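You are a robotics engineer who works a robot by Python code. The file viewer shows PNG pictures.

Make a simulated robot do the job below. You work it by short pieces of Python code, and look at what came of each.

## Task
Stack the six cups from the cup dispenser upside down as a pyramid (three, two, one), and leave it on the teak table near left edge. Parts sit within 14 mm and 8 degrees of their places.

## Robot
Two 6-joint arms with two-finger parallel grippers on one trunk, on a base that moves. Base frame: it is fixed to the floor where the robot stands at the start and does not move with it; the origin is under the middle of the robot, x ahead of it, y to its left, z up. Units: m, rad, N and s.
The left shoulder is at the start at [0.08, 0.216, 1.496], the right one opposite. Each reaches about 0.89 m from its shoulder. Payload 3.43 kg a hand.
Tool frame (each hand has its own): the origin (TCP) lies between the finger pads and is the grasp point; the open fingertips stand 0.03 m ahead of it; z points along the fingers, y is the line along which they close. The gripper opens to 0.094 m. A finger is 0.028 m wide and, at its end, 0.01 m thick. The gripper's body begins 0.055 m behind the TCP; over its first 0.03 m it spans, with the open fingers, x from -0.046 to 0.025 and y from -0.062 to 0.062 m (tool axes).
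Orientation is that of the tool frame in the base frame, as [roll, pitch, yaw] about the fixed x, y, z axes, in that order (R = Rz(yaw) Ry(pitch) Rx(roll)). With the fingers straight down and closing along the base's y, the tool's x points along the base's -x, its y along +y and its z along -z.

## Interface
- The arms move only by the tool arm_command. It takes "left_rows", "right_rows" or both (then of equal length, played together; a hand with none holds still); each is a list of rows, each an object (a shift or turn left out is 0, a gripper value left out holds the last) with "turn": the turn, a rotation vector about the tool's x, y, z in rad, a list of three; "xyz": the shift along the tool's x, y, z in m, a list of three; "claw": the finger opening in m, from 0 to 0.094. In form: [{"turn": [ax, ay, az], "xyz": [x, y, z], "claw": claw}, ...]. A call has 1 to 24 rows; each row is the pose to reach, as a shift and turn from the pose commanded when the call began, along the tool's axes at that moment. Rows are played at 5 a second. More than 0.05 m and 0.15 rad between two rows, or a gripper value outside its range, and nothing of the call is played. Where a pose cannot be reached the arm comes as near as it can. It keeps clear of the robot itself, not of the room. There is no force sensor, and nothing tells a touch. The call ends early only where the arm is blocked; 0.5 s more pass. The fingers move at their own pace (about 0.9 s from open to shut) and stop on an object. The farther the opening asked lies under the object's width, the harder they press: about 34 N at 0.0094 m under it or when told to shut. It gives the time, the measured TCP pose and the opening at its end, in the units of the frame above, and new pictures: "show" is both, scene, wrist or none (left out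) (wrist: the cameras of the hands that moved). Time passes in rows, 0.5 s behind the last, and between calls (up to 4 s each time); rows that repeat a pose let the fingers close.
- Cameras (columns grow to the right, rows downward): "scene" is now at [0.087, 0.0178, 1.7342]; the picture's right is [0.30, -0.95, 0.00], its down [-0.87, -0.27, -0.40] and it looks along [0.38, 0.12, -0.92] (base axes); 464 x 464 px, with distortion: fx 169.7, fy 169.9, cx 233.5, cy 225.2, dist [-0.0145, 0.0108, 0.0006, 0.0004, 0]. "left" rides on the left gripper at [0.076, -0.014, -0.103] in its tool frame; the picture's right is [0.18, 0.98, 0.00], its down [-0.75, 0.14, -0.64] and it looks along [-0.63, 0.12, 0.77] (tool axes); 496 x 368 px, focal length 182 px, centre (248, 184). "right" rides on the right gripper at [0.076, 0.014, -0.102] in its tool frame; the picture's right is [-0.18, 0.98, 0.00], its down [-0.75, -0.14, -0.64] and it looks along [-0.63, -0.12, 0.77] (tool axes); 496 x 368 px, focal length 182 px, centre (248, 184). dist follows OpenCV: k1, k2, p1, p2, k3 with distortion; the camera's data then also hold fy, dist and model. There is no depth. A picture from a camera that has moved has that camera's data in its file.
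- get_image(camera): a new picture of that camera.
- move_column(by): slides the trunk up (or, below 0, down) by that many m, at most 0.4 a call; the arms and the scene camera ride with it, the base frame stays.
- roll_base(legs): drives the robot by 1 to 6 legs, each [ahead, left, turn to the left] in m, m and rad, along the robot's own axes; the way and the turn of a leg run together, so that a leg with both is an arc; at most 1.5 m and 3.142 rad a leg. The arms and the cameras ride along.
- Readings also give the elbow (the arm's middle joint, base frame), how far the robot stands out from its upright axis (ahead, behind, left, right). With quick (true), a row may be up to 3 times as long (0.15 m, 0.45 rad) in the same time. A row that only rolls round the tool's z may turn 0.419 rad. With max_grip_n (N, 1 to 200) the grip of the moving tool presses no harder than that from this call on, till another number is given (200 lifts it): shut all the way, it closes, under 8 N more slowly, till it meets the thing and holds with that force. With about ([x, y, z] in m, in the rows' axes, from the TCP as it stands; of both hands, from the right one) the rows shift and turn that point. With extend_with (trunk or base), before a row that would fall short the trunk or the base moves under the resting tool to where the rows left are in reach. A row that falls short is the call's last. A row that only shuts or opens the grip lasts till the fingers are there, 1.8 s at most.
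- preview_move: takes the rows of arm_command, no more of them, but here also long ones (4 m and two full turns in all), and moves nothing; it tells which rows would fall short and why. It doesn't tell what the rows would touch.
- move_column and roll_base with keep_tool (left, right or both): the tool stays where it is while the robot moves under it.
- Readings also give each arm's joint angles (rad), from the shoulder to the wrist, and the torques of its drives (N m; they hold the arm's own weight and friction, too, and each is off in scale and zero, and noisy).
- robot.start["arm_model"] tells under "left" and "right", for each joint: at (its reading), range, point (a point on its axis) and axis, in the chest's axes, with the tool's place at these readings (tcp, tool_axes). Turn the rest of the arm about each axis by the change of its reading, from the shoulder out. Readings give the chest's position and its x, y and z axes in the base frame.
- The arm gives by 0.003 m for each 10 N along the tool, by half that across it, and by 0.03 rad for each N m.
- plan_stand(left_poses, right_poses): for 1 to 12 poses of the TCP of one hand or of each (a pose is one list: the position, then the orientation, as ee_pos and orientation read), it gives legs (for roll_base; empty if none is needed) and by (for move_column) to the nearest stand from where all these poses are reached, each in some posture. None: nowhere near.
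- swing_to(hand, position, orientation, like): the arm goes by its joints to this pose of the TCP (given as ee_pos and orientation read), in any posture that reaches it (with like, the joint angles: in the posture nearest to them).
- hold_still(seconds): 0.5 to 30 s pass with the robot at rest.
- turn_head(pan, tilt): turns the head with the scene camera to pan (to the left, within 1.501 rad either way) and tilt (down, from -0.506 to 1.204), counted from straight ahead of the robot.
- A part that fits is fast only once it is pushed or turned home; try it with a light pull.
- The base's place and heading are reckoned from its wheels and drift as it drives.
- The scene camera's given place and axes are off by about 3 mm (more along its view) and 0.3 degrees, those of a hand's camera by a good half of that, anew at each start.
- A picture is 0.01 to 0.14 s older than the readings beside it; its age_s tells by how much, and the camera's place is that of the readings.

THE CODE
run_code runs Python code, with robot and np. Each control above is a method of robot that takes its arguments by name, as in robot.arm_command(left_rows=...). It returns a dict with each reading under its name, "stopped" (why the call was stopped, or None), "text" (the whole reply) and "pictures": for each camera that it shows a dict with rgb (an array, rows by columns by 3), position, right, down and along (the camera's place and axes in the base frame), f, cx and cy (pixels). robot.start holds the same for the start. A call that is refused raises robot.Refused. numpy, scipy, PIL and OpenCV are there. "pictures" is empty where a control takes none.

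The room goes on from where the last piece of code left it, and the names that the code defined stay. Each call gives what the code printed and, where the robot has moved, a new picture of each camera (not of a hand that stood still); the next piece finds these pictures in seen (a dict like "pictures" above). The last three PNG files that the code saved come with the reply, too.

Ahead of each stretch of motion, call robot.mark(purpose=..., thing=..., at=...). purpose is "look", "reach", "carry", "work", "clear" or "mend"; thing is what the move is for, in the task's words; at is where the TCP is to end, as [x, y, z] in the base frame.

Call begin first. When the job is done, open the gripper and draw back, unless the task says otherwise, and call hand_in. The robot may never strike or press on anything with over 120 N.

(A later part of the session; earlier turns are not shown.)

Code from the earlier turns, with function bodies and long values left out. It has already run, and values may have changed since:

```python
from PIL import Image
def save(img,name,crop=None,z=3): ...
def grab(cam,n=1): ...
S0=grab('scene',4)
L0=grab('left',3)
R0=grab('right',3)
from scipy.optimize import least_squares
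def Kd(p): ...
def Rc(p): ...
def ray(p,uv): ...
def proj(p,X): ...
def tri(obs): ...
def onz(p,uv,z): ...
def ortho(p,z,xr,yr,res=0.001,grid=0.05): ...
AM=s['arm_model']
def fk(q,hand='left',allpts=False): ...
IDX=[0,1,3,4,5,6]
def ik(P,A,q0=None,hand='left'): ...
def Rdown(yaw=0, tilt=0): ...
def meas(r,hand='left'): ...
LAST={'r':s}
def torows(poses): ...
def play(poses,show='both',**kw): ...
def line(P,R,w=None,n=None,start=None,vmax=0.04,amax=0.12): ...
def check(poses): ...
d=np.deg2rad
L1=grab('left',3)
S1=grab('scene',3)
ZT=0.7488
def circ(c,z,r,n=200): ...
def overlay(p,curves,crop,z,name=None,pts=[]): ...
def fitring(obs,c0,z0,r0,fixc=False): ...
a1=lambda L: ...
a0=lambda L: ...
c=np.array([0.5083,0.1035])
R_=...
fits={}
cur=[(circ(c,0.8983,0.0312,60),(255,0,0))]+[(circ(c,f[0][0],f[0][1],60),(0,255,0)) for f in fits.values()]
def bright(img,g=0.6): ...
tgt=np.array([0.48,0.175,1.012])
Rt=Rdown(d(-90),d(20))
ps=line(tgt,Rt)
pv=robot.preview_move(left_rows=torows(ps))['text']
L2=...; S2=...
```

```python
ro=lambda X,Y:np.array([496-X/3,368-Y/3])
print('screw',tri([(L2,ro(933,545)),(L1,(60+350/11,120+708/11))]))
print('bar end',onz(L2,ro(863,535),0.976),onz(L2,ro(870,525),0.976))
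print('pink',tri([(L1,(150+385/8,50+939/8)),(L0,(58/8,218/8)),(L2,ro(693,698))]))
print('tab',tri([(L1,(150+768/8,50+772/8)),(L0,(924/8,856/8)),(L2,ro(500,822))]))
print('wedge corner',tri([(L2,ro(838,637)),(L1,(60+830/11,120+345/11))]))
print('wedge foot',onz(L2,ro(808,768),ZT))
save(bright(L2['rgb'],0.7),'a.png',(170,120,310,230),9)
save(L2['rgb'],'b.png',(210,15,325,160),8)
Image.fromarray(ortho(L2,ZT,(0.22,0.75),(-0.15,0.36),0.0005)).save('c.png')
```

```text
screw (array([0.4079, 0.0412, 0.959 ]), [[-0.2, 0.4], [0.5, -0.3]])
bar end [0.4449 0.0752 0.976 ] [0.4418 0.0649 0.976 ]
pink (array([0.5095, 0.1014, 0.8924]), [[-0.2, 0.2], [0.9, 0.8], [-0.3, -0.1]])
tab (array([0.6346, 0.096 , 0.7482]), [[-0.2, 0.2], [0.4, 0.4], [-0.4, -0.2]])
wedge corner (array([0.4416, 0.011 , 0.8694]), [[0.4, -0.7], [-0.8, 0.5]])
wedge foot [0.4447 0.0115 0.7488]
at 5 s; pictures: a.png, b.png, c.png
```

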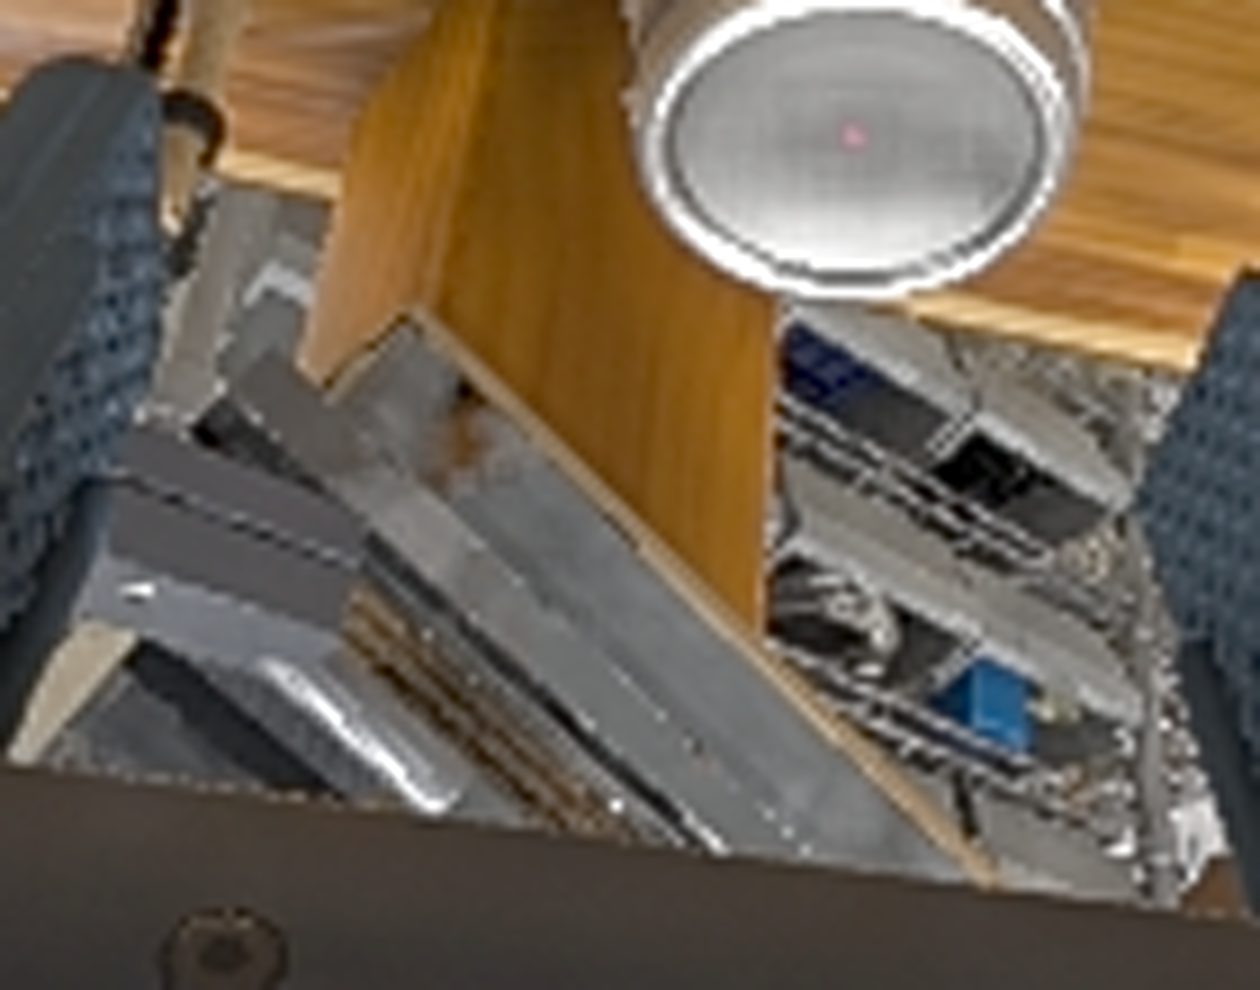

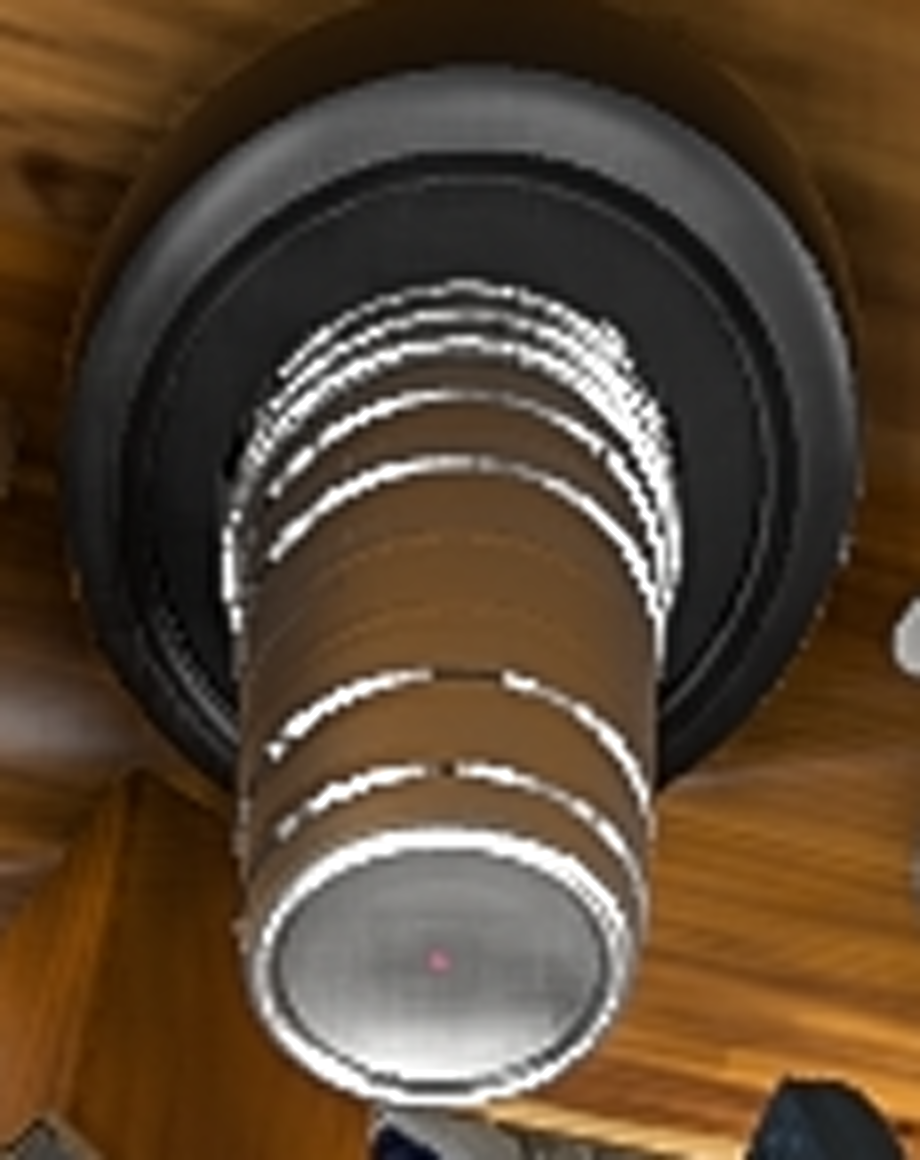

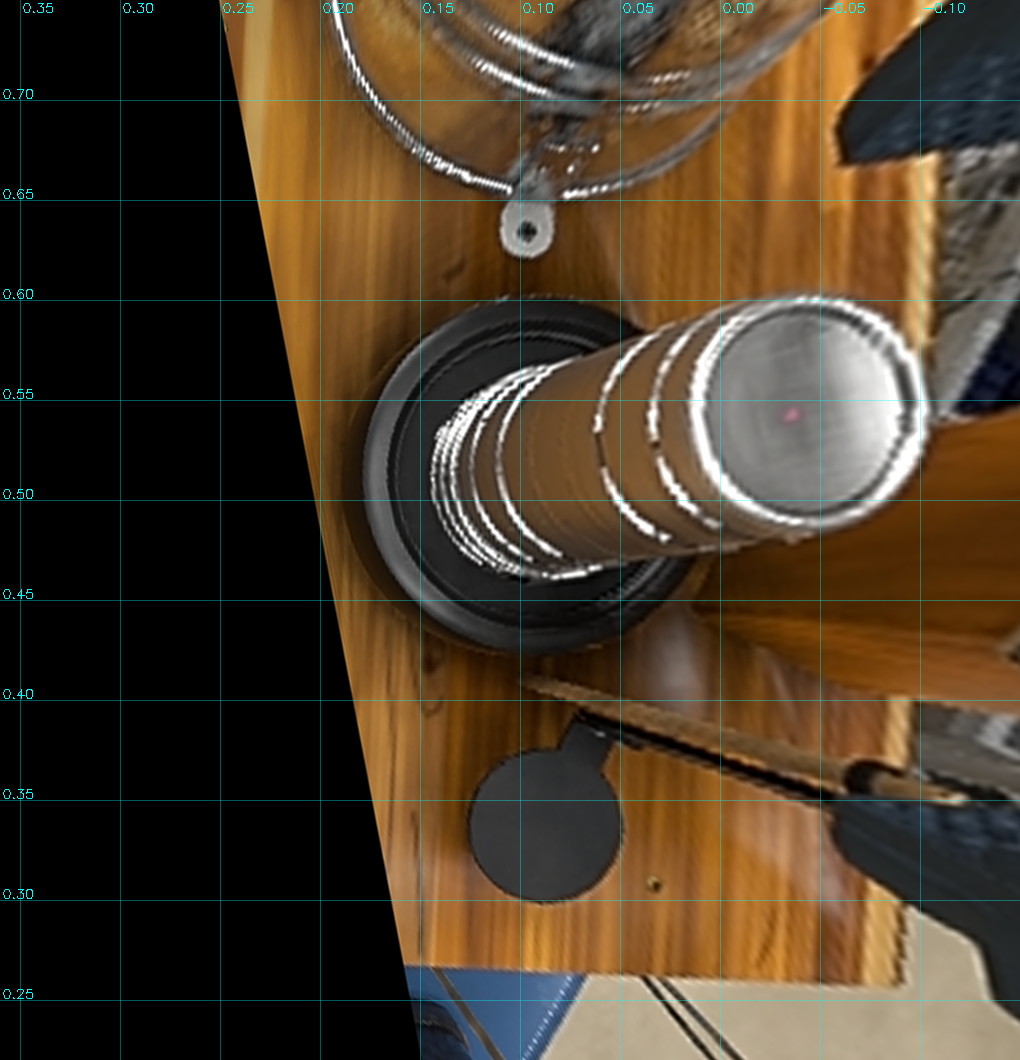

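```python
b2=lambda X,Y:np.array([170+X/9,120+Y/9]); b1=lambda X,Y:np.array([60+X/11,120+Y/11])
print('stick top',tri([(L2,b2(175,222)),(L1,b1(725,325))]))
print('bar corner top',tri([(L2,b2(110,552)),(L1,b1(335,657))]))
print('bar corner mid',tri([(L2,b2(118,478)),(L1,b1(397,556))]))
print('bar corner low',tri([(L2,b2(135,422)),(L1,b1(450,470))]))
print('bar end',onz(L2,b2(340,630),0.96))
print('disc neck',tri([(L2,ro(895,853)),(L1,(437/3,236/3))]))
a2=lambda L:[np.array([210+x/8,15+y/8]) for x,y in L]
R_['top']=[(L1,a1([(310,862),(380,866),(450,886),(510,925),(540,975),(500,1028),(420,1040),(330,1022),(265,985)])),(L0,a0([(75,5),(130,65),(180,150),(205,240),(195,305),(140,325),(60,305),(5,270)])),
  (L2,a2([(440,838),(350,853),(280,905),(258,970),(290,1045),(360,1090),(440,1103),(520,1085),(590,1040),(620,965),(595,900),(530,853)]))]
R_['ring1'].append((L2,a2([(285,828),(340,790),(400,771),(480,770),(550,793),(610,833)])))
R_['ring2'].append((L2,a2([(275,748),(330,705),(410,677),(520,682),(590,718),(640,785)])))
R_['ring3'].append((L2,a2([(275,555),(340,497),(440,462),(540,475),(610,530),(650,600)])))
R_['ring4'].append((L2,a2([(275,490),(340,430),(440,396),(540,410),(600,450),(650,530)])))
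R_['rim1'].append((L2,a2([(232,570),(255,460),(340,380),(450,344),(540,357),(620,430),(670,540)])))
R_['rim2']=[(L2,a2([(300,390),(380,330),(460,314),(540,327)])),(L1,a1([(350,385),(440,362),(520,375)])),(L0,[np.array([x/8,y/8]) for x,y in [(850,45),(930,190),(975,330)]])]
R_['rim3']=[(L2,a2([(290,365),(380,303),(460,287),(540,300)])),(L1,a1([(390,342),(520,348),(585,373)])),(L0,[np.array([x/8,y/8]) for x,y in [(880,50),(955,160),(1003,310)]])]
R_['gasket']=[(L2,a2([(460,176),(300,222),(600,208),(720,315),(770,460),(745,610),(165,620)])),(L1,a1([(340,270),(430,250),(560,283),(715,412)]))]
init={'top':(0.898,0.031),'ring1':(0.886,0.035),'ring2':(0.866,0.037),'ring3':(0.813,0.042),'ring4':(0.795,0.044),'rim1':(0.783,0.046),'rim2':(0.776,0.046),'rim3':(0.77,0.046),'gasket':(0.765,0.07)}
def ringres(p,pts,c,z,r):
    # distance in the plane z, scaled to pixels
    out=[]
    for q in pts:
        X=onz_(p,q,z); e=np.linalg.norm(X[:2]-c)-r
        n=(X[:2]-c)/np.linalg.norm(X[:2]-c)
        g=np.array([(onz_(p,q+dq,z)-X)[:2]@n for dq in (np.array([.5,0]),np.array([0,.5]))])*2
        out.append(e/np.linalg.norm(g))
    return out
def onz_(p,uv,z):
    o,v=ray(p,uv); return o+v*(z-o[2])/v[2]
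for k in init:
    f=lambda x:np.concatenate([ringres(p,pts,x[2:4],x[0],x[1]) for p,pts in R_[k]])
    rr=least_squares(f,list(init[k])+[0.509,0.102],x_scale=0.01); print(k,rr.x.round(4),np.sqrt(np.mean(rr.fun**2)).round(2))
ks=list(init)
f=lambda x:np.concatenate([ringres(p,pts,x[:2],x[2+2*i],x[3+2*i]) for i,k in enumerate(ks) for p,pts in R_[k]])
rr=least_squares(f,[0.509,0.102]+[v for k in ks for v in init[k]],x_scale=0.01)
print(rr.x[:2].round(4),{k:rr.x[2+2*i:4+2*i].round(4).tolist() for i,k in enumerate(ks)},np.sqrt(np.mean(rr.fun**2)))
```

```text
stick top (array([0.4116, 0.0917, 0.9229]), [[0.0, -0.0], [-0.0, 0.0]])
bar corner top (array([0.4037, 0.0476, 0.9558]), [[-0.5, 0.9], [1.1, -0.8]])
bar corner mid (array([0.4031, 0.0524, 0.9446]), [[-0.3, 0.6], [0.8, -0.5]])
bar corner low (array([0.4032, 0.0518, 0.9328]), [[-0.2, 0.3], [0.4, -0.2]])
bar end [0.4409 0.0426 0.96  ]
disc neck (array([0.3944, 0.0888, 0.7927]), [[-1.0, 1.8], [2.1, -0.8]])
top [0.8978 0.0312 0.5088 0.1024] 0.51
ring1 [0.8868 0.0355 0.5091 0.1011] 0.27
ring2 [0.8649 0.0373 0.5093 0.1011] 0.36
ring3 [0.8111 0.0419 0.5095 0.1009] 0.33
ring4 [0.7915 0.0443 0.5098 0.1   ] 0.24
rim1 [0.7827 0.0459 0.5082 0.1029] 0.52
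rim2 [0.7697 0.0465 0.5099 0.1012] 0.48
rim3 [0.7612 0.0476 0.5098 0.1014] 0.26
gasket [0.7629 0.0683 0.5103 0.0991] 0.43
[0.5092 0.1014] {'top': [0.8968, 0.0313], 'ring1': [0.8868, 0.0353], 'ring2': [0.8652, 0.0372], 'ring3': [0.812, 0.0419], 'ring4': [0.7935, 0.044], 'rim1': [0.7807, 0.0464], 'rim2': [0.7697, 0.0461], 'rim3': [0.7611, 0.0473], 'gasket': [0.7664, 0.0676]} 0.4344891231808387
at 5 s; pictures: none, as the robot has not moved
```

```python
print('screw2',tri([(L2,b2(135,590)),(S1,(222+405/20,200+500/20))]))
def boxpts(x,y,z,h=0.006):
    g=[np.linspace(a,b,max(2,int(abs(b-a)/h)+1)) for a,b in (x,y,z)]
    G=np.stack(np.meshgrid(*g,indexing='ij'),-1)
    m=np.zeros(G.shape[:3],bool); m[0]=m[-1]=True; m[:,0]=m[:,-1]=True; m[:,:,0]=m[:,:,-1]=True
    return G[m]
def grip_pts(w=0.094):
    h=w/2
    fing=np.r_[boxpts((-.014,.014),(h,h+.010),(0.01,.03)),boxpts((-.014,.014),(-h,-h-.010),(0.01,.03)),boxpts((-.014,.014),(h,h+.015),(-.055,.01)),boxpts((-.014,.014),(-h,-h-.015),(-.055,.01))]
    body=np.r_[boxpts((-.046,.025),(-.062,.062),(-.085,-.055)),boxpts((-.05,.045),(-.055,.055),(-.2,-.085),0.01),boxpts((.04,.10),(-.04,.015),(-.135,-.085),0.008)]
    return fing,body
FING,BODY=grip_pts()
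CH=0.118; RR=0.0465
def cupr(dz): return np.interp(dz,[0,0.01,0.032,0.085,0.104,0.114,0.118],[0.0325,0.0355,0.0373,0.042,0.0442,0.0465,0.0465])
def dcup(P,c,ztop):
    dz=ztop-P[:,2]; rr=np.linalg.norm(P[:,:2]-c,axis=1)-cupr(np.clip(dz,0,CH))
    v=np.maximum(-dz,dz-CH)
    return np.where((rr<0)&(v<0),np.maximum(rr,v),np.hypot(np.maximum(rr,0),np.maximum(v,0))).min()
from scipy.spatial import cKDTree
u_=np.array([np.cos(d(-24)),np.sin(d(-24)),0]); n_=np.array([np.sin(d(24)),np.cos(d(24)),0]); ez=np.array([0,0,1.])
def obox(o,a,b,c): 
    P=boxpts(a,b,c,0.005); return o+P[:,:1]*u_+P[:,1:2]*n_+P[:,2:]*ez
OBS=np.r_[obox(np.array([0.392,0.100,0]),(-.003,.061),(-.025,0),(0.93,0.978)),obox(np.array([0.392,0.100,0]),(-.003,.03),(-.025,0.01),(0.76,0.935)),
          obox(np.array([0.392,0.100,0]),(.061,.12),(-.04,-.003),(0.95,1.01)),obox(np.array([0.378,0.058,0]),(-.01,.22),(-.05,0.003),(0.87,1.15))]
TREE=cKDTree(OBS)
JAR=np.array([0.765,0.09])
def clear(P,R,cups,pts):
    W=pts@R.T+P
    return TREE.query(W)[0].min(),(np.linalg.norm(W[:,:2]-JAR,axis=1)-0.125).min(),min([dcup(W,c[:2],c[2]) for c in cups]+[9])
SC=np.array([0.5092,0.1014])
def pyr(x0,y0,ang,pitch=0.097):
    e=np.array([np.cos(ang),np.sin(ang)]); c0=np.array([x0,y0])
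    return [np.r_[c0+e*pitch*k,ZT+CH*l] for k,l in [(1,1),(0,1),(-1,1),(.5,2),(-.5,2),(0,3)]]
PY=pyr(0.428,0.250,d(-2))
ALL=np.r_[FING,BODY]
def grasp_tcp(c,ztop,R,depth=0.036): return np.r_[c,ztop-depth]-R[:,2]*0.022
q2=LAST['r']['left_joint angles']
for tilt in (0,10,15,20,25):
  for yaw in (-75,-90,-105,-120,-135,-150):
    R=Rdown(d(yaw),d(tilt)); res=[]
    for zt in (0.85,0.897,0.95,1.01):
        res.append(clear(grasp_tcp(SC,zt,R),R,PY[:5],ALL))
    q,e=ik(grasp_tcp(SC,0.897+0.115,R),R,q2)
    print(tilt,yaw,(np.min(res,0)*1000).round(0),'q5',q[5].round(2),'q6',q[6].round(2))
P,R=meas(LAST['r'])
overlay(S2,[(FING[::3]@R.T+P,(255,0,0)),(BODY[::3]@R.T+P,(0,255,0)),(OBS[::7],(255,255,0))],(190,160,290,260),11,'a.png')
overlay(L2,[(OBS[::3],(255,255,0))],(100,60,330,260),5,'b.png');
```

```text
screw2 (array([0.4178, 0.0777, 0.9767]), [[0.9, 0.6], [-0.2, 0.2]])
0 -75 [ 1. 60. 10.] q5 -1.84 q6 -1.05
0 -90 [ 1. 69.  7.] q5 -1.84 q6 -1.31
0 -105 [ 1. 65.  5.] q5 -1.84 q6 -1.57
0 -120 [ 2. 62. 23.] q5 -1.84 q6 -1.83
0 -135 [ 1. 60. 40.] q5 -1.84 q6 -2.09
0 -150 [ 0. 44. 41.] q5 -1.84 q6 -2.36
10 -75 [  0.  63. -13.] q5 -1.77 q6 -1.09
10 -90 [  1.  69. -16.] q5 -1.8 q6 -1.35
10 -105 [ 8. 63. -8.] q5 -1.84 q6 -1.61
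10 -120 [18. 51. 20.] q5 -1.87 q6 -1.87
10 -135 [12. 36. 33.] q5 -1.9 q6 -2.13
10 -150 [ 4. 27. 38.] q5 -1.92 q6 -2.38
15 -75 [  1.  65. -25.] q5 -1.73 q6 -1.12
15 -90 [  2.  69. -29.] q5 -1.79 q6 -1.38
15 -105 [ 15.  63. -12.] q5 -1.84 q6 -1.63
15 -120 [24. 48. 16.] q5 -1.88 q6 -1.89
15 -135 [19. 27. 30.] q5 -1.92 q6 -2.14
15 -150 [10. 17. 37.] q5 -1.95 q6 -2.39
20 -75 [  2.  67. -37.] q5 -1.7 q6 -1.15
20 -90 [  9.  69. -38.] q5 -1.77 q6 -1.41
20 -105 [ 22.  63. -14.] q5 -1.84 q6 -1.66
20 -120 [32. 47. 11.] q5 -1.9 q6 -1.91
20 -135 [27. 20. 26.] q5 -1.94 q6 -2.15
20 -150 [17.  3. 36.] q5 -1.98 q6 -2.4
25 -75 [  4.  69. -39.] q5 -1.66 q6 -1.18
25 -90 [ 11.  69. -37.] q5 -1.75 q6 -1.44
25 -105 [ 24.  63. -17.] q5 -1.83 q6 -1.68
25 -120 [34. 47.  2.] q5 -1.91 q6 -1.92
25 -135 [32. 14. 22.] q5 -1.96 q6 -2.17
25 -150 [19. -9. 32.] q5 -2.0 q6 -2.41
at 5 s; pictures: a.png, b.png
```

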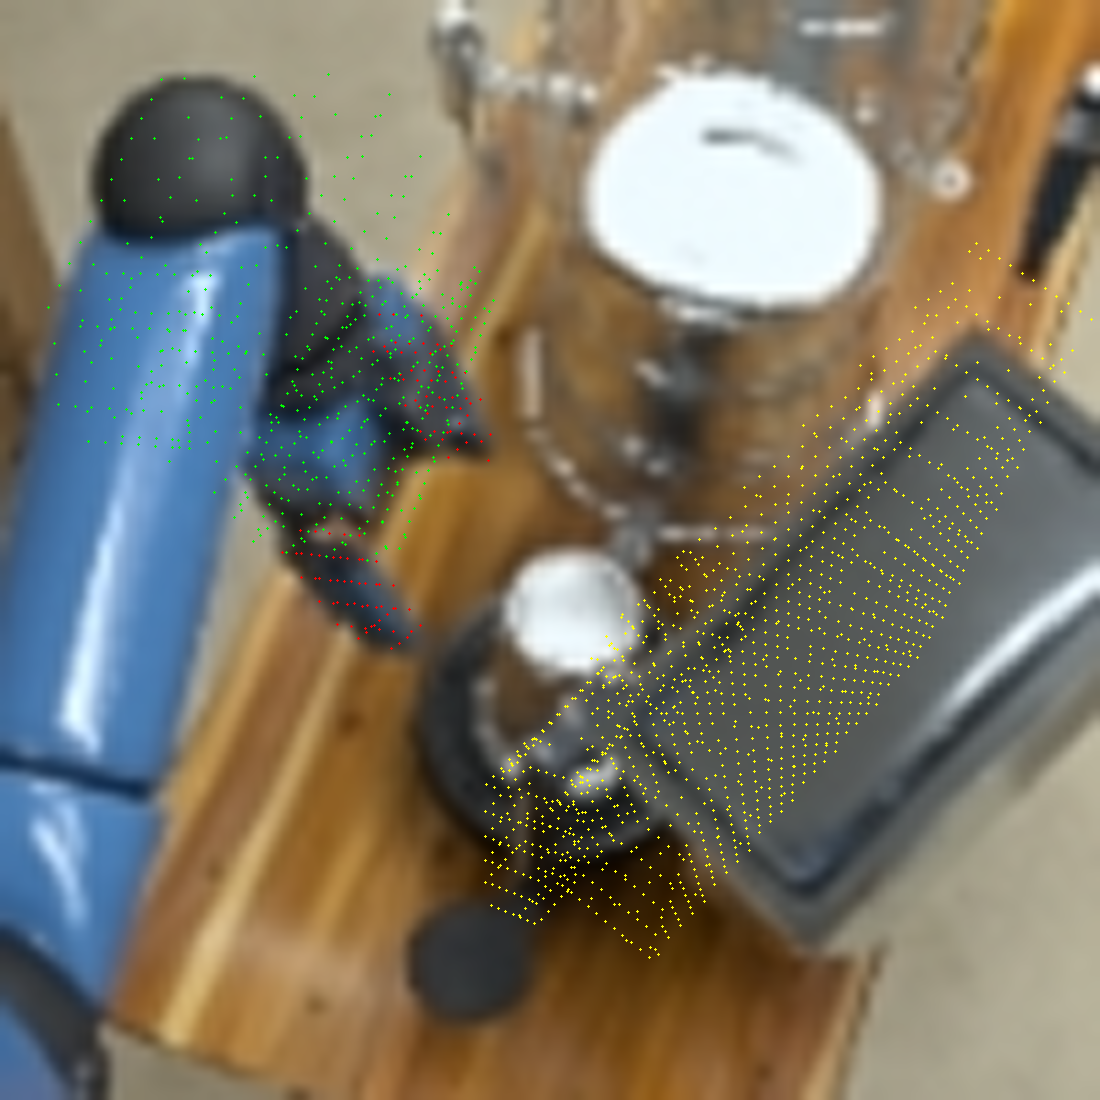

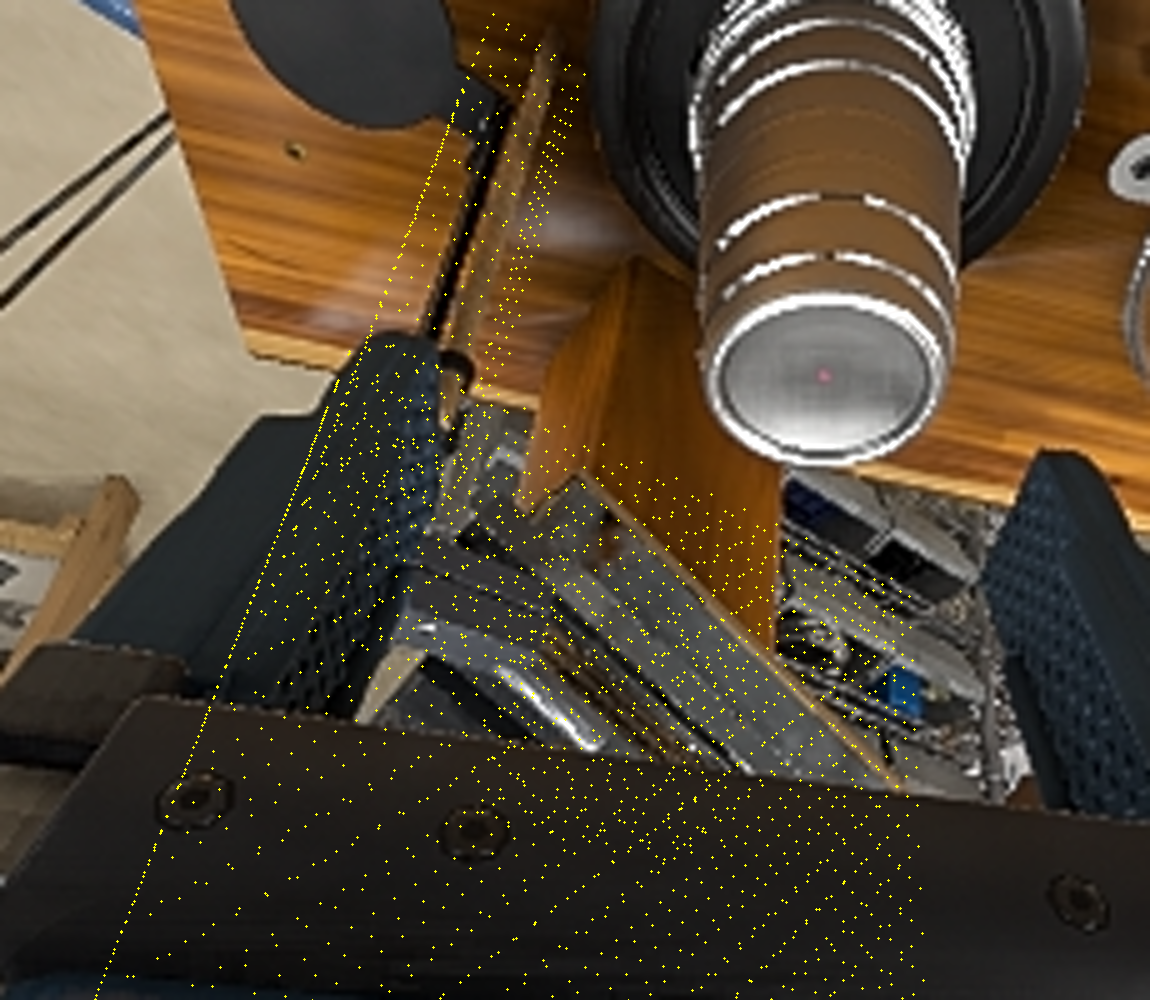

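```python
def st(P,yaw,tilt,w): return np.r_[P,d(yaw),d(tilt),w]
CUR={'s':st([0.48,0.175,1.012],-90,20,0.094)}
def pose(x): return (x[:3].copy(),Rdown(x[3],x[4]),float(np.clip(x[5],0,0.094)))
def plan(wps,rad=0.04,v=0.2,acc=0.45,wmax=0.62,slow=None,start=None):
    """wps: states; rounded corners; slow=(dist,speed) near the end"""
    W=[CUR['s'] if start is None else start]+list(wps)
    rads=rad if isinstance(rad,(list,tuple)) else [rad]*len(W)
    D=[W[0]]
    def seg(a,b):
        for t in np.linspace(0,1,60)[1:]: D.append(a+(b-a)*t)
    for i in range(1,len(W)-1):
        la=np.linalg.norm((W[i]-W[i-1])[:3]); lb=np.linalg.norm((W[i+1]-W[i])[:3]); r_=rads[i-1]
        a=W[i]+(W[i-1]-W[i])*min(r_/la,0.5 if i>1 else 0.9); b=W[i]+(W[i+1]-W[i])*min(r_/lb,0.5 if i<len(W)-2 else 0.9)
        seg(D[-1],a)
        for t in np.linspace(0,1,40)[1:]: D.append((1-t)**2*a+2*t*(1-t)*W[i]+t*t*b)
    seg(D[-1],W[-1]); D=np.array(D)
    dd=np.diff(D,axis=0); ds=np.maximum(np.linalg.norm(dd[:,:3],axis=1),np.hypot(dd[:,3],dd[:,4])*v/wmax)
    keep=np.r_[True,ds>1e-9]; D=D[keep]; ds=ds[ds>1e-9]; S=np.r_[0,np.cumsum(ds)]
    vl=np.full(len(S),v)
    if slow: vl[S>S[-1]-slow[0]]=slow[1]
    vl[0]=vl[-1]=0
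    for i in range(1,len(S)): vl[i]=min(vl[i],np.sqrt(vl[i-1]**2+2*acc*ds[i-1]))
    for i in range(len(S)-2,-1,-1): vl[i]=min(vl[i],np.sqrt(vl[i+1]**2+2*acc*ds[i]))
    T=np.r_[0,np.cumsum(2*ds/(vl[1:]+vl[:-1]))]
    n=int(np.ceil(T[-1]/0.2)); ts=np.arange(1,n+1)*T[-1]/n
    return np.array([np.interp(ts,T,D[:,k]) for k in range(6)]).T
def dense(X,start=None,k=3):
    X=np.r_[[CUR['s'] if start is None else start],X]; t=np.arange(len(X)); tt=np.linspace(0,len(X)-1,k*(len(X)-1)+1)
    return np.array([np.interp(tt,t,X[:,j]) for j in range(6)]).T
def cuppts():
    return np.concatenate([circ((0,0),-z,cupr(z),40) for z in np.linspace(0,CH,20)])
CP=cuppts()
def audit(X,cups,held=None,start=None,q=None):
    """held: cup top centre in tool frame"""
    q=np.array(LAST['r']['left_joint angles'] if q is None else q,float); rg=np.array(AM['left']['range']); mar=9; cl=[];ch=[]
    for x in X:
        P,R,w=pose(x); q,e=ik(P,R,q); mar=min(mar,np.minimum(q-rg[:,0],rg[:,1]-q)[IDX].min())
    for x in dense(X,start):
        P,R,w=pose(x); cl.append(clear(P,R,cups,np.r_[grip_pts(max(w,0.074))[0],BODY]))
        if held is not None: ch.append(clear(P+R@held,np.eye(3),cups,CP))
    print('rows',len(X),'joint margin %.2f'%mar,'hand clear(machine,jar,cups)',(np.min(cl,0)*1000).round(0),'cup clear',(np.min(ch,0)*1000).round(0) if ch else '', 'q',q.round(2))
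    return q
def go(X,show='both',**kw):
    r=play([pose(x) for x in X],show=show,**kw); CUR['s']=X[-1].copy(); return r
YAW,TILT=-125,18
for i,cp in enumerate(PY):
    for yaw,tilt in ((-125,18),(-145,18),(-160,18),(-40,18),(0,18),(0,25),(-20,25)):
        R=Rdown(d(yaw),d(tilt)); P=grasp_tcp(cp[:2],cp[2],R)
        q,e=ik(P+[0,0,0.015],R,q2)
        others=[c_ for j,c_ in enumerate(PY) if c_[2]<cp[2]-.01 or (abs(c_[2]-cp[2])<.01 and c_[0]<cp[0]-.01)]
        print(i,cp.round(3),yaw,tilt,(np.array(clear(P,R,others,ALL))*1000).round(0),q.round(2))
```

```text
0 [0.525 0.247 0.867] -125 18 [161.  99.   6.] [ 0.18  0.48  0.    0.79  0.22 -1.5  -2.4 ]
0 [0.525 0.247 0.867] -145 18 [145.  85.  24.] [ 0.14  0.55  0.    0.66  0.14 -1.5  -2.7 ]
0 [0.525 0.247 0.867] -160 18 [133.  60.  37.] [ 0.11  0.59  0.    0.59  0.07 -1.49 -2.92]
0 [0.525 0.247 0.867] -40 18 [118. 140.  17.] [ 0.19  0.14  0.    1.29  0.26 -1.24 -0.95]
0 [0.525 0.247 0.867] 0 18 [ 94. 115.  34.] [ 0.08  0.08  0.    1.37  0.03 -1.14 -0.09]
0 [0.525 0.247 0.867] 0 25 [ 87. 120.  20.] [ 0.09  0.01  0.    1.42  0.04 -0.99 -0.1 ]
0 [0.525 0.247 0.867] -20 25 [111. 138.  22.] [ 0.18  0.04  0.    1.38  0.25 -1.05 -0.61]
1 [0.428 0.25  0.867] -125 18 [110. 181.   6.] [ 0.23  0.14  0.    1.29  0.21 -1.67 -2.42]
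1 [0.428 0.25  0.867] -145 18 [ 93. 154.  24.] [ 0.18  0.19  0.    1.23  0.13 -1.71 -2.71]
1 [0.428 0.25  0.867] -160 18 [ 83. 134.  37.] [ 0.14  0.2   0.    1.21  0.07 -1.72 -2.93]
1 [0.428 0.25  0.867] -40 18 [ 80. 218.  17.] [ 0.26 -0.12  0.    1.59  0.27 -1.29 -1.01]
1 [0.428 0.25  0.867] 0 18 [ 78. 207.  34.] [ 0.12 -0.19  0.    1.65  0.04 -1.15 -0.13]
1 [0.428 0.25  0.867] 0 25 [ 78. 212.  20.] [ 0.13 -0.25  0.    1.67  0.07 -0.99 -0.16]
1 [0.428 0.25  0.867] -20 25 [ 81. 231.  22.] [ 0.25 -0.22  0.    1.65  0.28 -1.08 -0.69]
2 [0.331 0.253 0.867] -125 18 [  94.  267. 9000.] [ 0.31 -0.12  0.    1.59  0.19 -1.72 -2.49]
2 [0.331 0.253 0.867] -145 18 [  92.  236. 9000.] [ 0.25 -0.09  0.    1.55  0.11 -1.76 -2.77]
2 [0.331 0.253 0.867] -160 18 [  94.  220. 9000.] [ 0.19 -0.07  0.    1.54  0.05 -1.78 -2.98]
2 [0.331 0.253 0.867] -40 18 [ 120.  302. 9000.] [ 0.39 -0.37  0.    1.79  0.29 -1.29 -1.15]
2 [0.331 0.253 0.867] 0 18 [  91.  301. 9000.] [ 0.2  -0.44  0.    1.84  0.07 -1.09 -0.22]
2 [0.331 0.253 0.867] 0 25 [  97.  306. 9000.] [ 0.23 -0.5   0.    1.84  0.12 -0.92 -0.29]
2 [0.331 0.253 0.867] -20 25 [ 107.  325. 9000.] [ 0.41 -0.46  0.    1.82  0.34 -1.06 -0.88]
3 [0.476 0.248 0.985] -125 18 [139. 140.   6.] [ 0.2   0.25  0.    1.51  0.23 -1.99 -2.31]
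3 [0.476 0.248 0.985] -145 18 [121. 118.  24.] [ 0.16  0.29  0.    1.46  0.15 -2.03 -2.64]
3 [0.476 0.248 0.985] -160 18 [109.  95.  37.] [ 0.12  0.31  0.    1.43  0.08 -2.05 -2.89]
3 [0.476 0.248 0.985] -40 18 [101. 178.  17.] [ 0.22 -0.01  0.    1.84  0.25 -1.64 -0.88]
3 [0.476 0.248 0.985] 0 18 [ 99. 160.  34.] [ 0.1  -0.07  0.    1.91  0.03 -1.53 -0.09]
3 [0.476 0.248 0.985] 0 25 [ 96. 166.  20.] [ 0.11 -0.15  0.    1.95  0.05 -1.37 -0.1 ]
3 [0.476 0.248 0.985] -20 25 [ 99. 184.  22.] [ 0.21 -0.12  0.    1.92  0.23 -1.43 -0.55]
4 [0.38  0.252 0.985] -125 18 [ 99. 223.  70.] [ 0.27 -0.    0.    1.84  0.23 -2.07 -2.36]
4 [0.38  0.252 0.985] -145 18 [ 86. 194.  70.] [ 0.21  0.03  0.    1.8   0.14 -2.11 -2.68]
4 [0.38  0.252 0.985] -160 18 [ 84. 176.  71.] [ 0.16  0.04  0.    1.78  0.07 -2.13 -2.93]
4 [0.38  0.252 0.985] -40 18 [ 96. 259.  70.] [ 0.32 -0.26  0.    2.09  0.27 -1.65 -0.97]
4 [0.38  0.252 0.985] 0 18 [ 85. 254.  75.] [ 0.15 -0.34  0.    2.15  0.05 -1.5  -0.15]
4 [0.38  0.252 0.985] 0 25 [ 85. 259.  74.] [ 0.17 -0.42  0.    2.17  0.07 -1.32 -0.17]
4 [0.38  0.252 0.985] -20 25 [ 85. 277.  71.] [ 0.31 -0.38  0.    2.14  0.27 -1.42 -0.66]
5 [0.428 0.25  1.103] -125 18 [144. 181.  70.] [ 0.23  0.22  0.    1.95  0.3  -2.38 -2.21]
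5 [0.428 0.25  1.103] -145 18 [133. 154.  70.] [ 0.18  0.25  0.    1.9   0.2  -2.43 -2.58]
5 [0.428 0.25  1.103] -160 18 [131. 134.  71.] [ 0.14  0.27  0.    1.88  0.1  -2.45 -2.86]
5 [0.428 0.25  1.103] -40 18 [129. 218.  70.] [ 0.26 -0.02  0.    2.25  0.29 -2.03 -0.81]
5 [0.428 0.25  1.103] 0 18 [123. 207.  75.] [ 0.12 -0.08  0.    2.32  0.04 -1.92 -0.1 ]
5 [0.428 0.25  1.103] 0 25 [123. 212.  74.] [ 0.13 -0.17  0.    2.37  0.06 -1.76 -0.11]
5 [0.428 0.25  1.103] -20 25 [125. 231.  71.] [ 0.25 -0.14  0.    2.33  0.25 -1.82 -0.49]
at 5 s; pictures: none, as the robot has not moved
```

```python
YAW,TILT=-125,18
RG=Rdown(d(YAW),d(TILT))
G=grasp_tcp(SC,0.897,RG); print(G)
X=plan([st(G+[0,0.004,0.075],YAW+5,TILT,0.094),st(G,YAW,TILT,0.094)],rad=0.03,slow=(0.03,0.09),wmax=0.68)
audit(X,[np.r_[SC,0.897]])
pv=robot.preview_move(left_rows=torows([pose(x) for x in X]))['text']; print(pv)
```

```text
[0.51309939 0.1069689  0.88192324]
rows 9 joint margin 0.12 hand clear(machine,jar,cups) [29. 38.  9.] cup clear  q [-0.12  0.38  0.    1.01  0.28 -1.54 -2.09]
every row is in reach
at 5 s; pictures: scene
```

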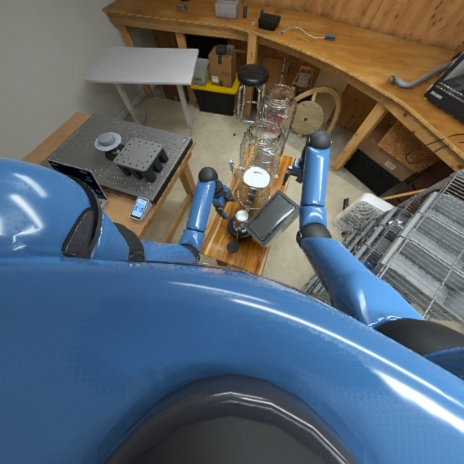

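```python
robot.mark(purpose='reach',thing='cup 1 in the cup dispenser',at=G.tolist())
r=go(X)
L3=grab('left',2); S3=grab('scene',2)
prof=[(0,.0313),(.010,.0353),(.0316,.0372),(.085,.0419),(.1033,.044),(.116,.0464)]
def cupcurves(c,zt,col=(0,255,0),n=60): return [(circ(c,zt-dz,r_,n),col) for dz,r_ in prof]
overlay(L3,cupcurves(SC,0.8968),(100,0,400,230),4,'a.png')
save(S3['rgb'],'b.png',(190,160,290,260),10)
```

```text
t 7.6 stopped None P [0.5121 0.1083 0.8813] err mm [-1.   1.3 -0.6] rot err [-0.0006  0.0023 -0.0014] w 0.0939 q [-0.12, 0.375, 0.0, 1.011, 0.274, -1.541, -2.094] chest [0.0007, 0.0009, 1.4953]
at 8 s; pictures: scene, left, a.png, b.png
```

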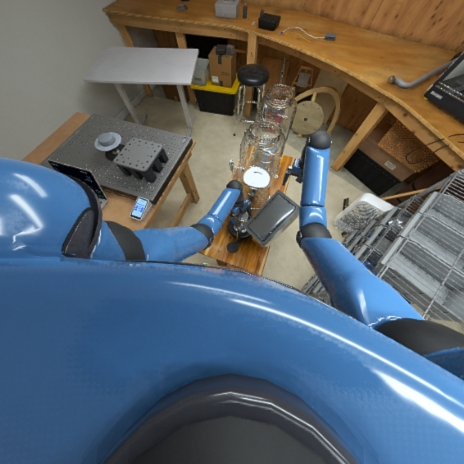

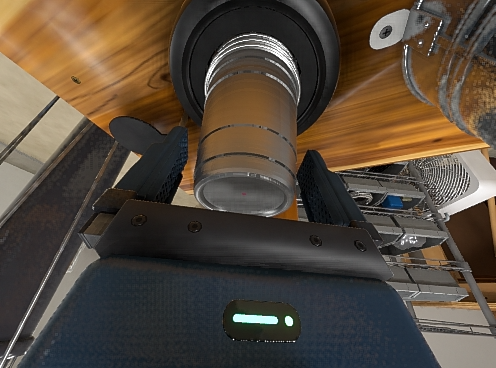

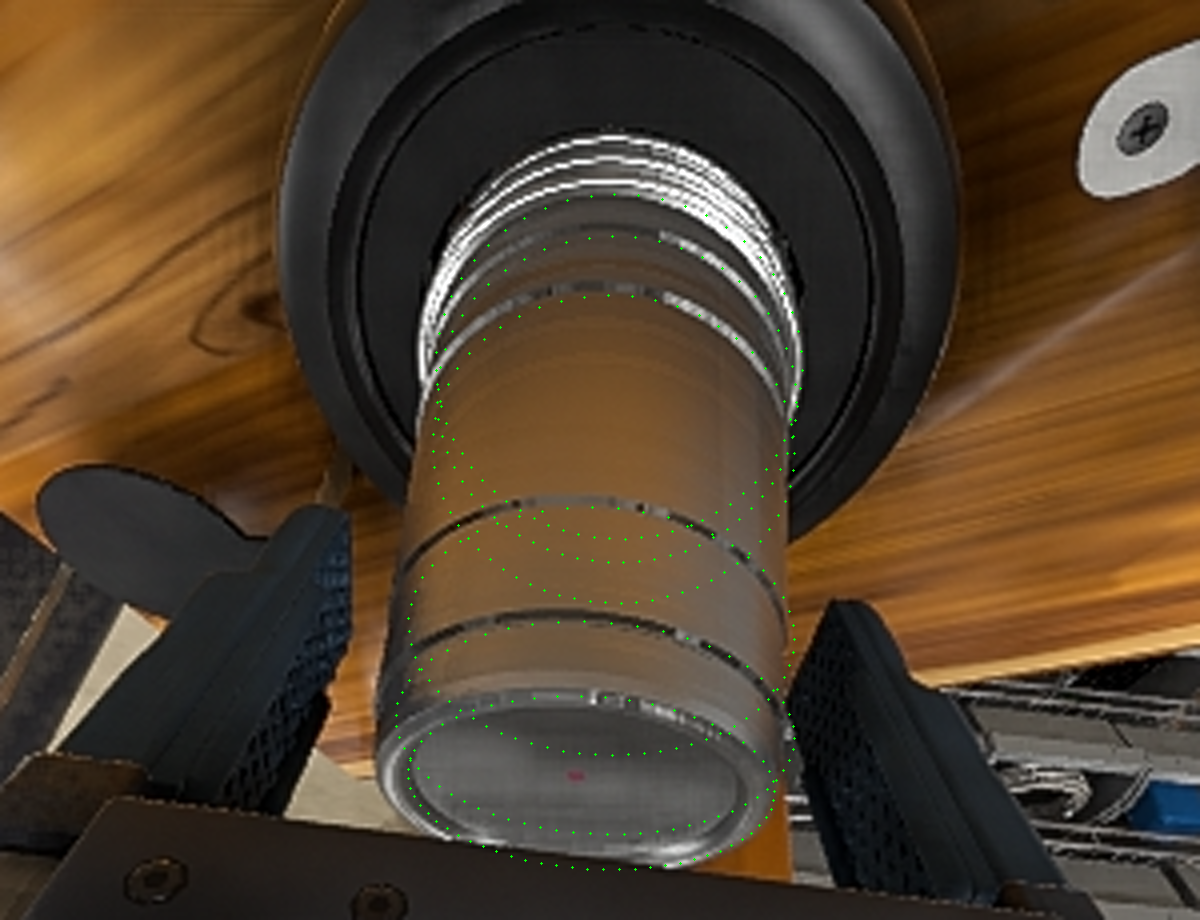

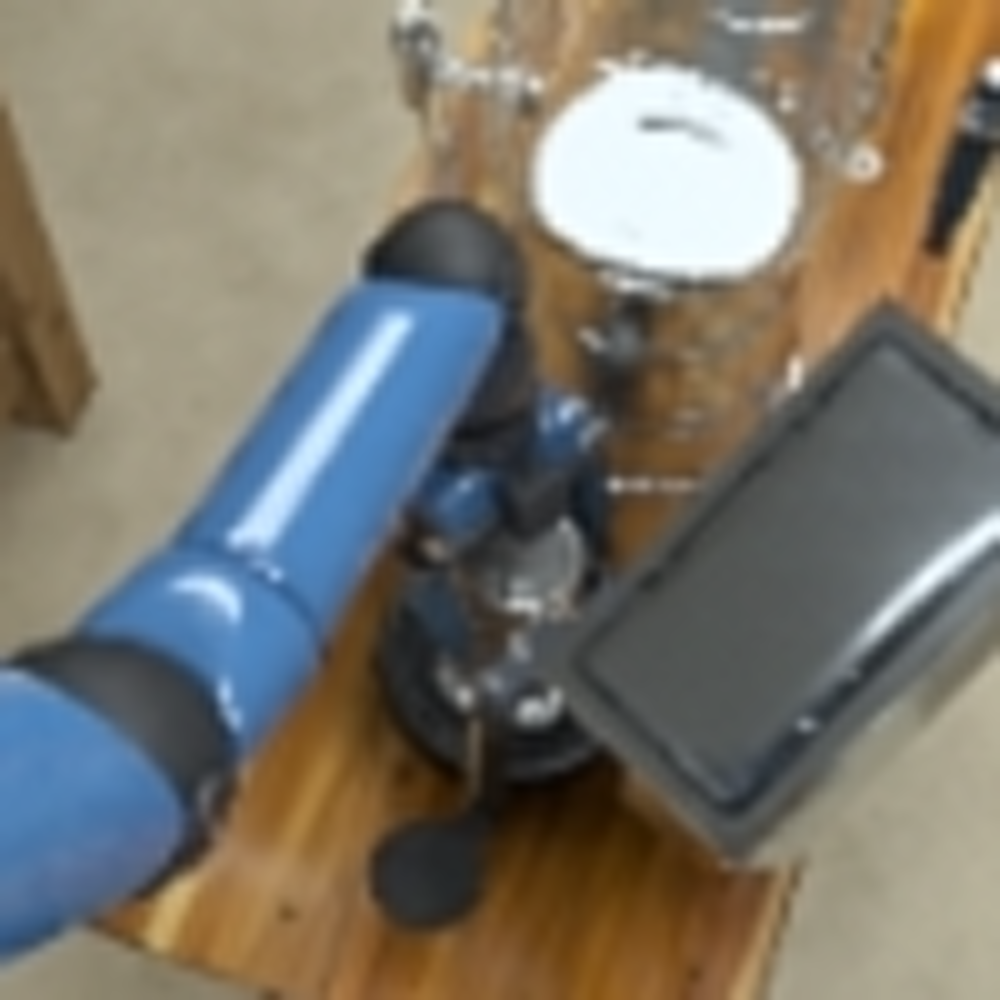

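```python
x=CUR['s'].copy(); x[5]=0.0
r=go(np.array([x]),show='wrist',max_grip_n=10)
L4=r['pictures']['left']
robot.mark(purpose='carry',thing='cup 1',at=(G+[0,0,0.05]).tolist())
X=plan([st(G+[0,0,0.05],YAW,TILT,0.0)],v=0.1,acc=0.25)
r=go(X)
print(r['left_joint torques'])
L5=grab('left',2)
a=overlay(L4,[],(150,0,350,230),4); b=overlay(L5,[],(150,0,350,230),4)
Image.fromarray(np.c_[a.transpose(0,2,1),b.transpose(0,2,1)].transpose(0,2,1)).save('a.png')
```

```text
t 9.5 stopped None P [0.5118 0.1079 0.8813] err mm [-1.3  0.9 -0.6] rot err [ 0.001   0.0046 -0.0014] w 0.0764 q [-0.12, 0.375, 0.0, 1.009, 0.276, -1.543, -2.093] chest [0.0008, 0.0008, 1.4953]
t 10.8 stopped None P [0.512 0.108 0.932] err mm [-1.1  1.   0.1] rot err [ 0.0021  0.0027 -0.001 ] w 0.076 q [-0.12, 0.34, 0.0, 1.223, 0.278, -1.714, -2.046] chest [0.0008, 0.0008, 1.4953]
[1.24, 14.08, -2.59, 4.59, 0.43, -0.15, 0.19]
at 11 s; pictures: scene, left, a.png
```

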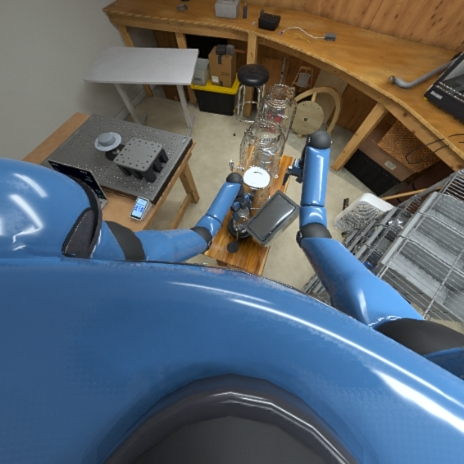

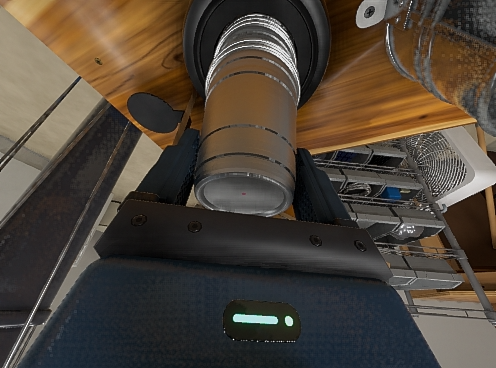

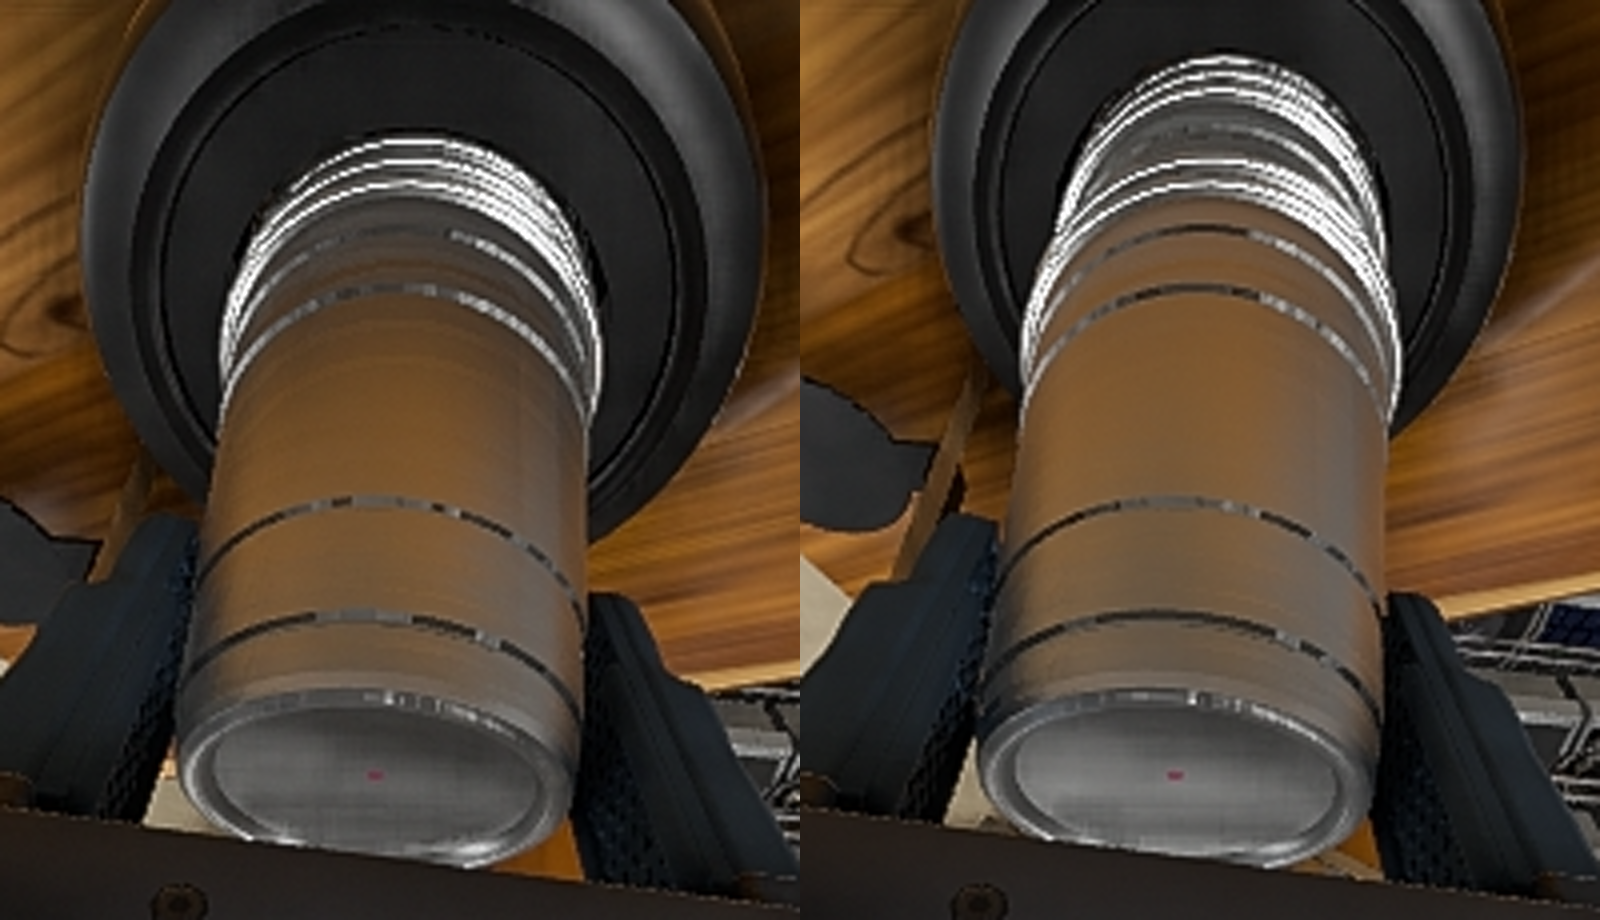

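```python
L5=grab('left',6)
save(L5['rgb'],'a.png',(195,5,310,115),12)
save(L3['rgb'],'b.png',(195,5,310,115),12)
def column(p,u,v0,v1):
    return p['rgb'][v0:v1,u-1:u+2].mean((1,2)).round(0)
for nm,p in (('L3',L3),('L5',L5)):
    print(nm,list(zip(range(8,76),column(p,253,8,76).astype(int).tolist())))
def zon(p,uv,c,r_):
    o,v=ray(p,uv); a=v[:2]@v[:2]; b=2*v[:2]@(o[:2]-c); cc=(o[:2]-c)@(o[:2]-c)-r_**2
    t=(-b-np.sqrt(b*b-4*a*cc))/(2*a); return round(o[2]+t*v[2],4)
print('L3',[zon(L3,(252.5,v/4),SC,0.0465) for v in (182,160,138)],zon(L3,(252.5,228/4),SC,0.044))
print('L5 held',[zon(L5,(252.5,v/4),SC,0.0465) for v in (182,160)],'rest',[zon(L5,(256,v/4),SC,0.0465) for v in (92,75,60)],zon(L5,(255,128/4),SC,0.044))
```

```text
L3 [(8, 24), (9, 24), (10, 27), (11, 27), (12, 28), (13, 28), (14, 28), (15, 29), (16, 29), (17, 29), (18, 29), (19, 29), (20, 30), (21, 30), (22, 30), (23, 30), (24, 30), (25, 30), (26, 28), (27, 30), (28, 30), (29, 30), (30, 28), (31, 37), (32, 36), (33, 64), (34, 254), (35, 59), (36, 83), (37, 58), (38, 88), (39, 217), (40, 81), (41, 100), (42, 99), (43, 85), (44, 100), (45, 255), (46, 79), (47, 112), (48, 85), (49, 46), (50, 59), (51, 64), (52, 67), (53, 68), (54, 68), (55, 61), (56, 45), (57, 54), (58, 67), (59, 64), (60, 63), (61, 66), (62, 67), (63, 66), (64, 64), (65, 57), (66, 64), (67, 64), (68, 64), (69, 64), (70, 67), (71, 71), (72, 73), (73, 66), (74, 64), (75, 65)]
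L5 [(8, 29), (9, 30), (10, 28), (11, 29), (12, 12), (13, 34), (14, 148), (15, 232), (16, 61), (17, 71), (18, 212), (19, 80), (20, 54), (21, 90), (22, 252), (23, 71), (24, 92), (25, 71), (26, 59), (27, 70), (28, 69), (29, 85), (30, 83), (31, 97), (32, 78), (33, 65), (34, 74), (35, 71), (36, 68), (37, 73), (38, 93), (39, 118), (40, 218), (41, 87), (42, 98), (43, 59), (44, 88), (45, 191), (46, 145), (47, 94), (48, 107), (49, 63), (50, 71), (51, 82), (52, 85), (53, 89), (54, 90), (55, 97), (56, 42), (57, 35), (58, 90), (59, 89), (60, 85), (61, 86), (62, 88), (63, 88), (64, 86), (65, 83), (66, 83), (67, 87), (68, 86), (69, 88), (70, 92), (71, 56), (72, 57), (73, 82), (74, 88), (75, 85)]
L3 [np.float64(0.7752), np.float64(0.7642), np.float64(0.7523)] 0.7898
L5 held [np.float64(0.8263), np.float64(0.8152)] rest [np.float64(0.7753), np.float64(0.7635), np.float64(0.7523)] 0.7899
at 11 s; pictures: a.png, b.png
```

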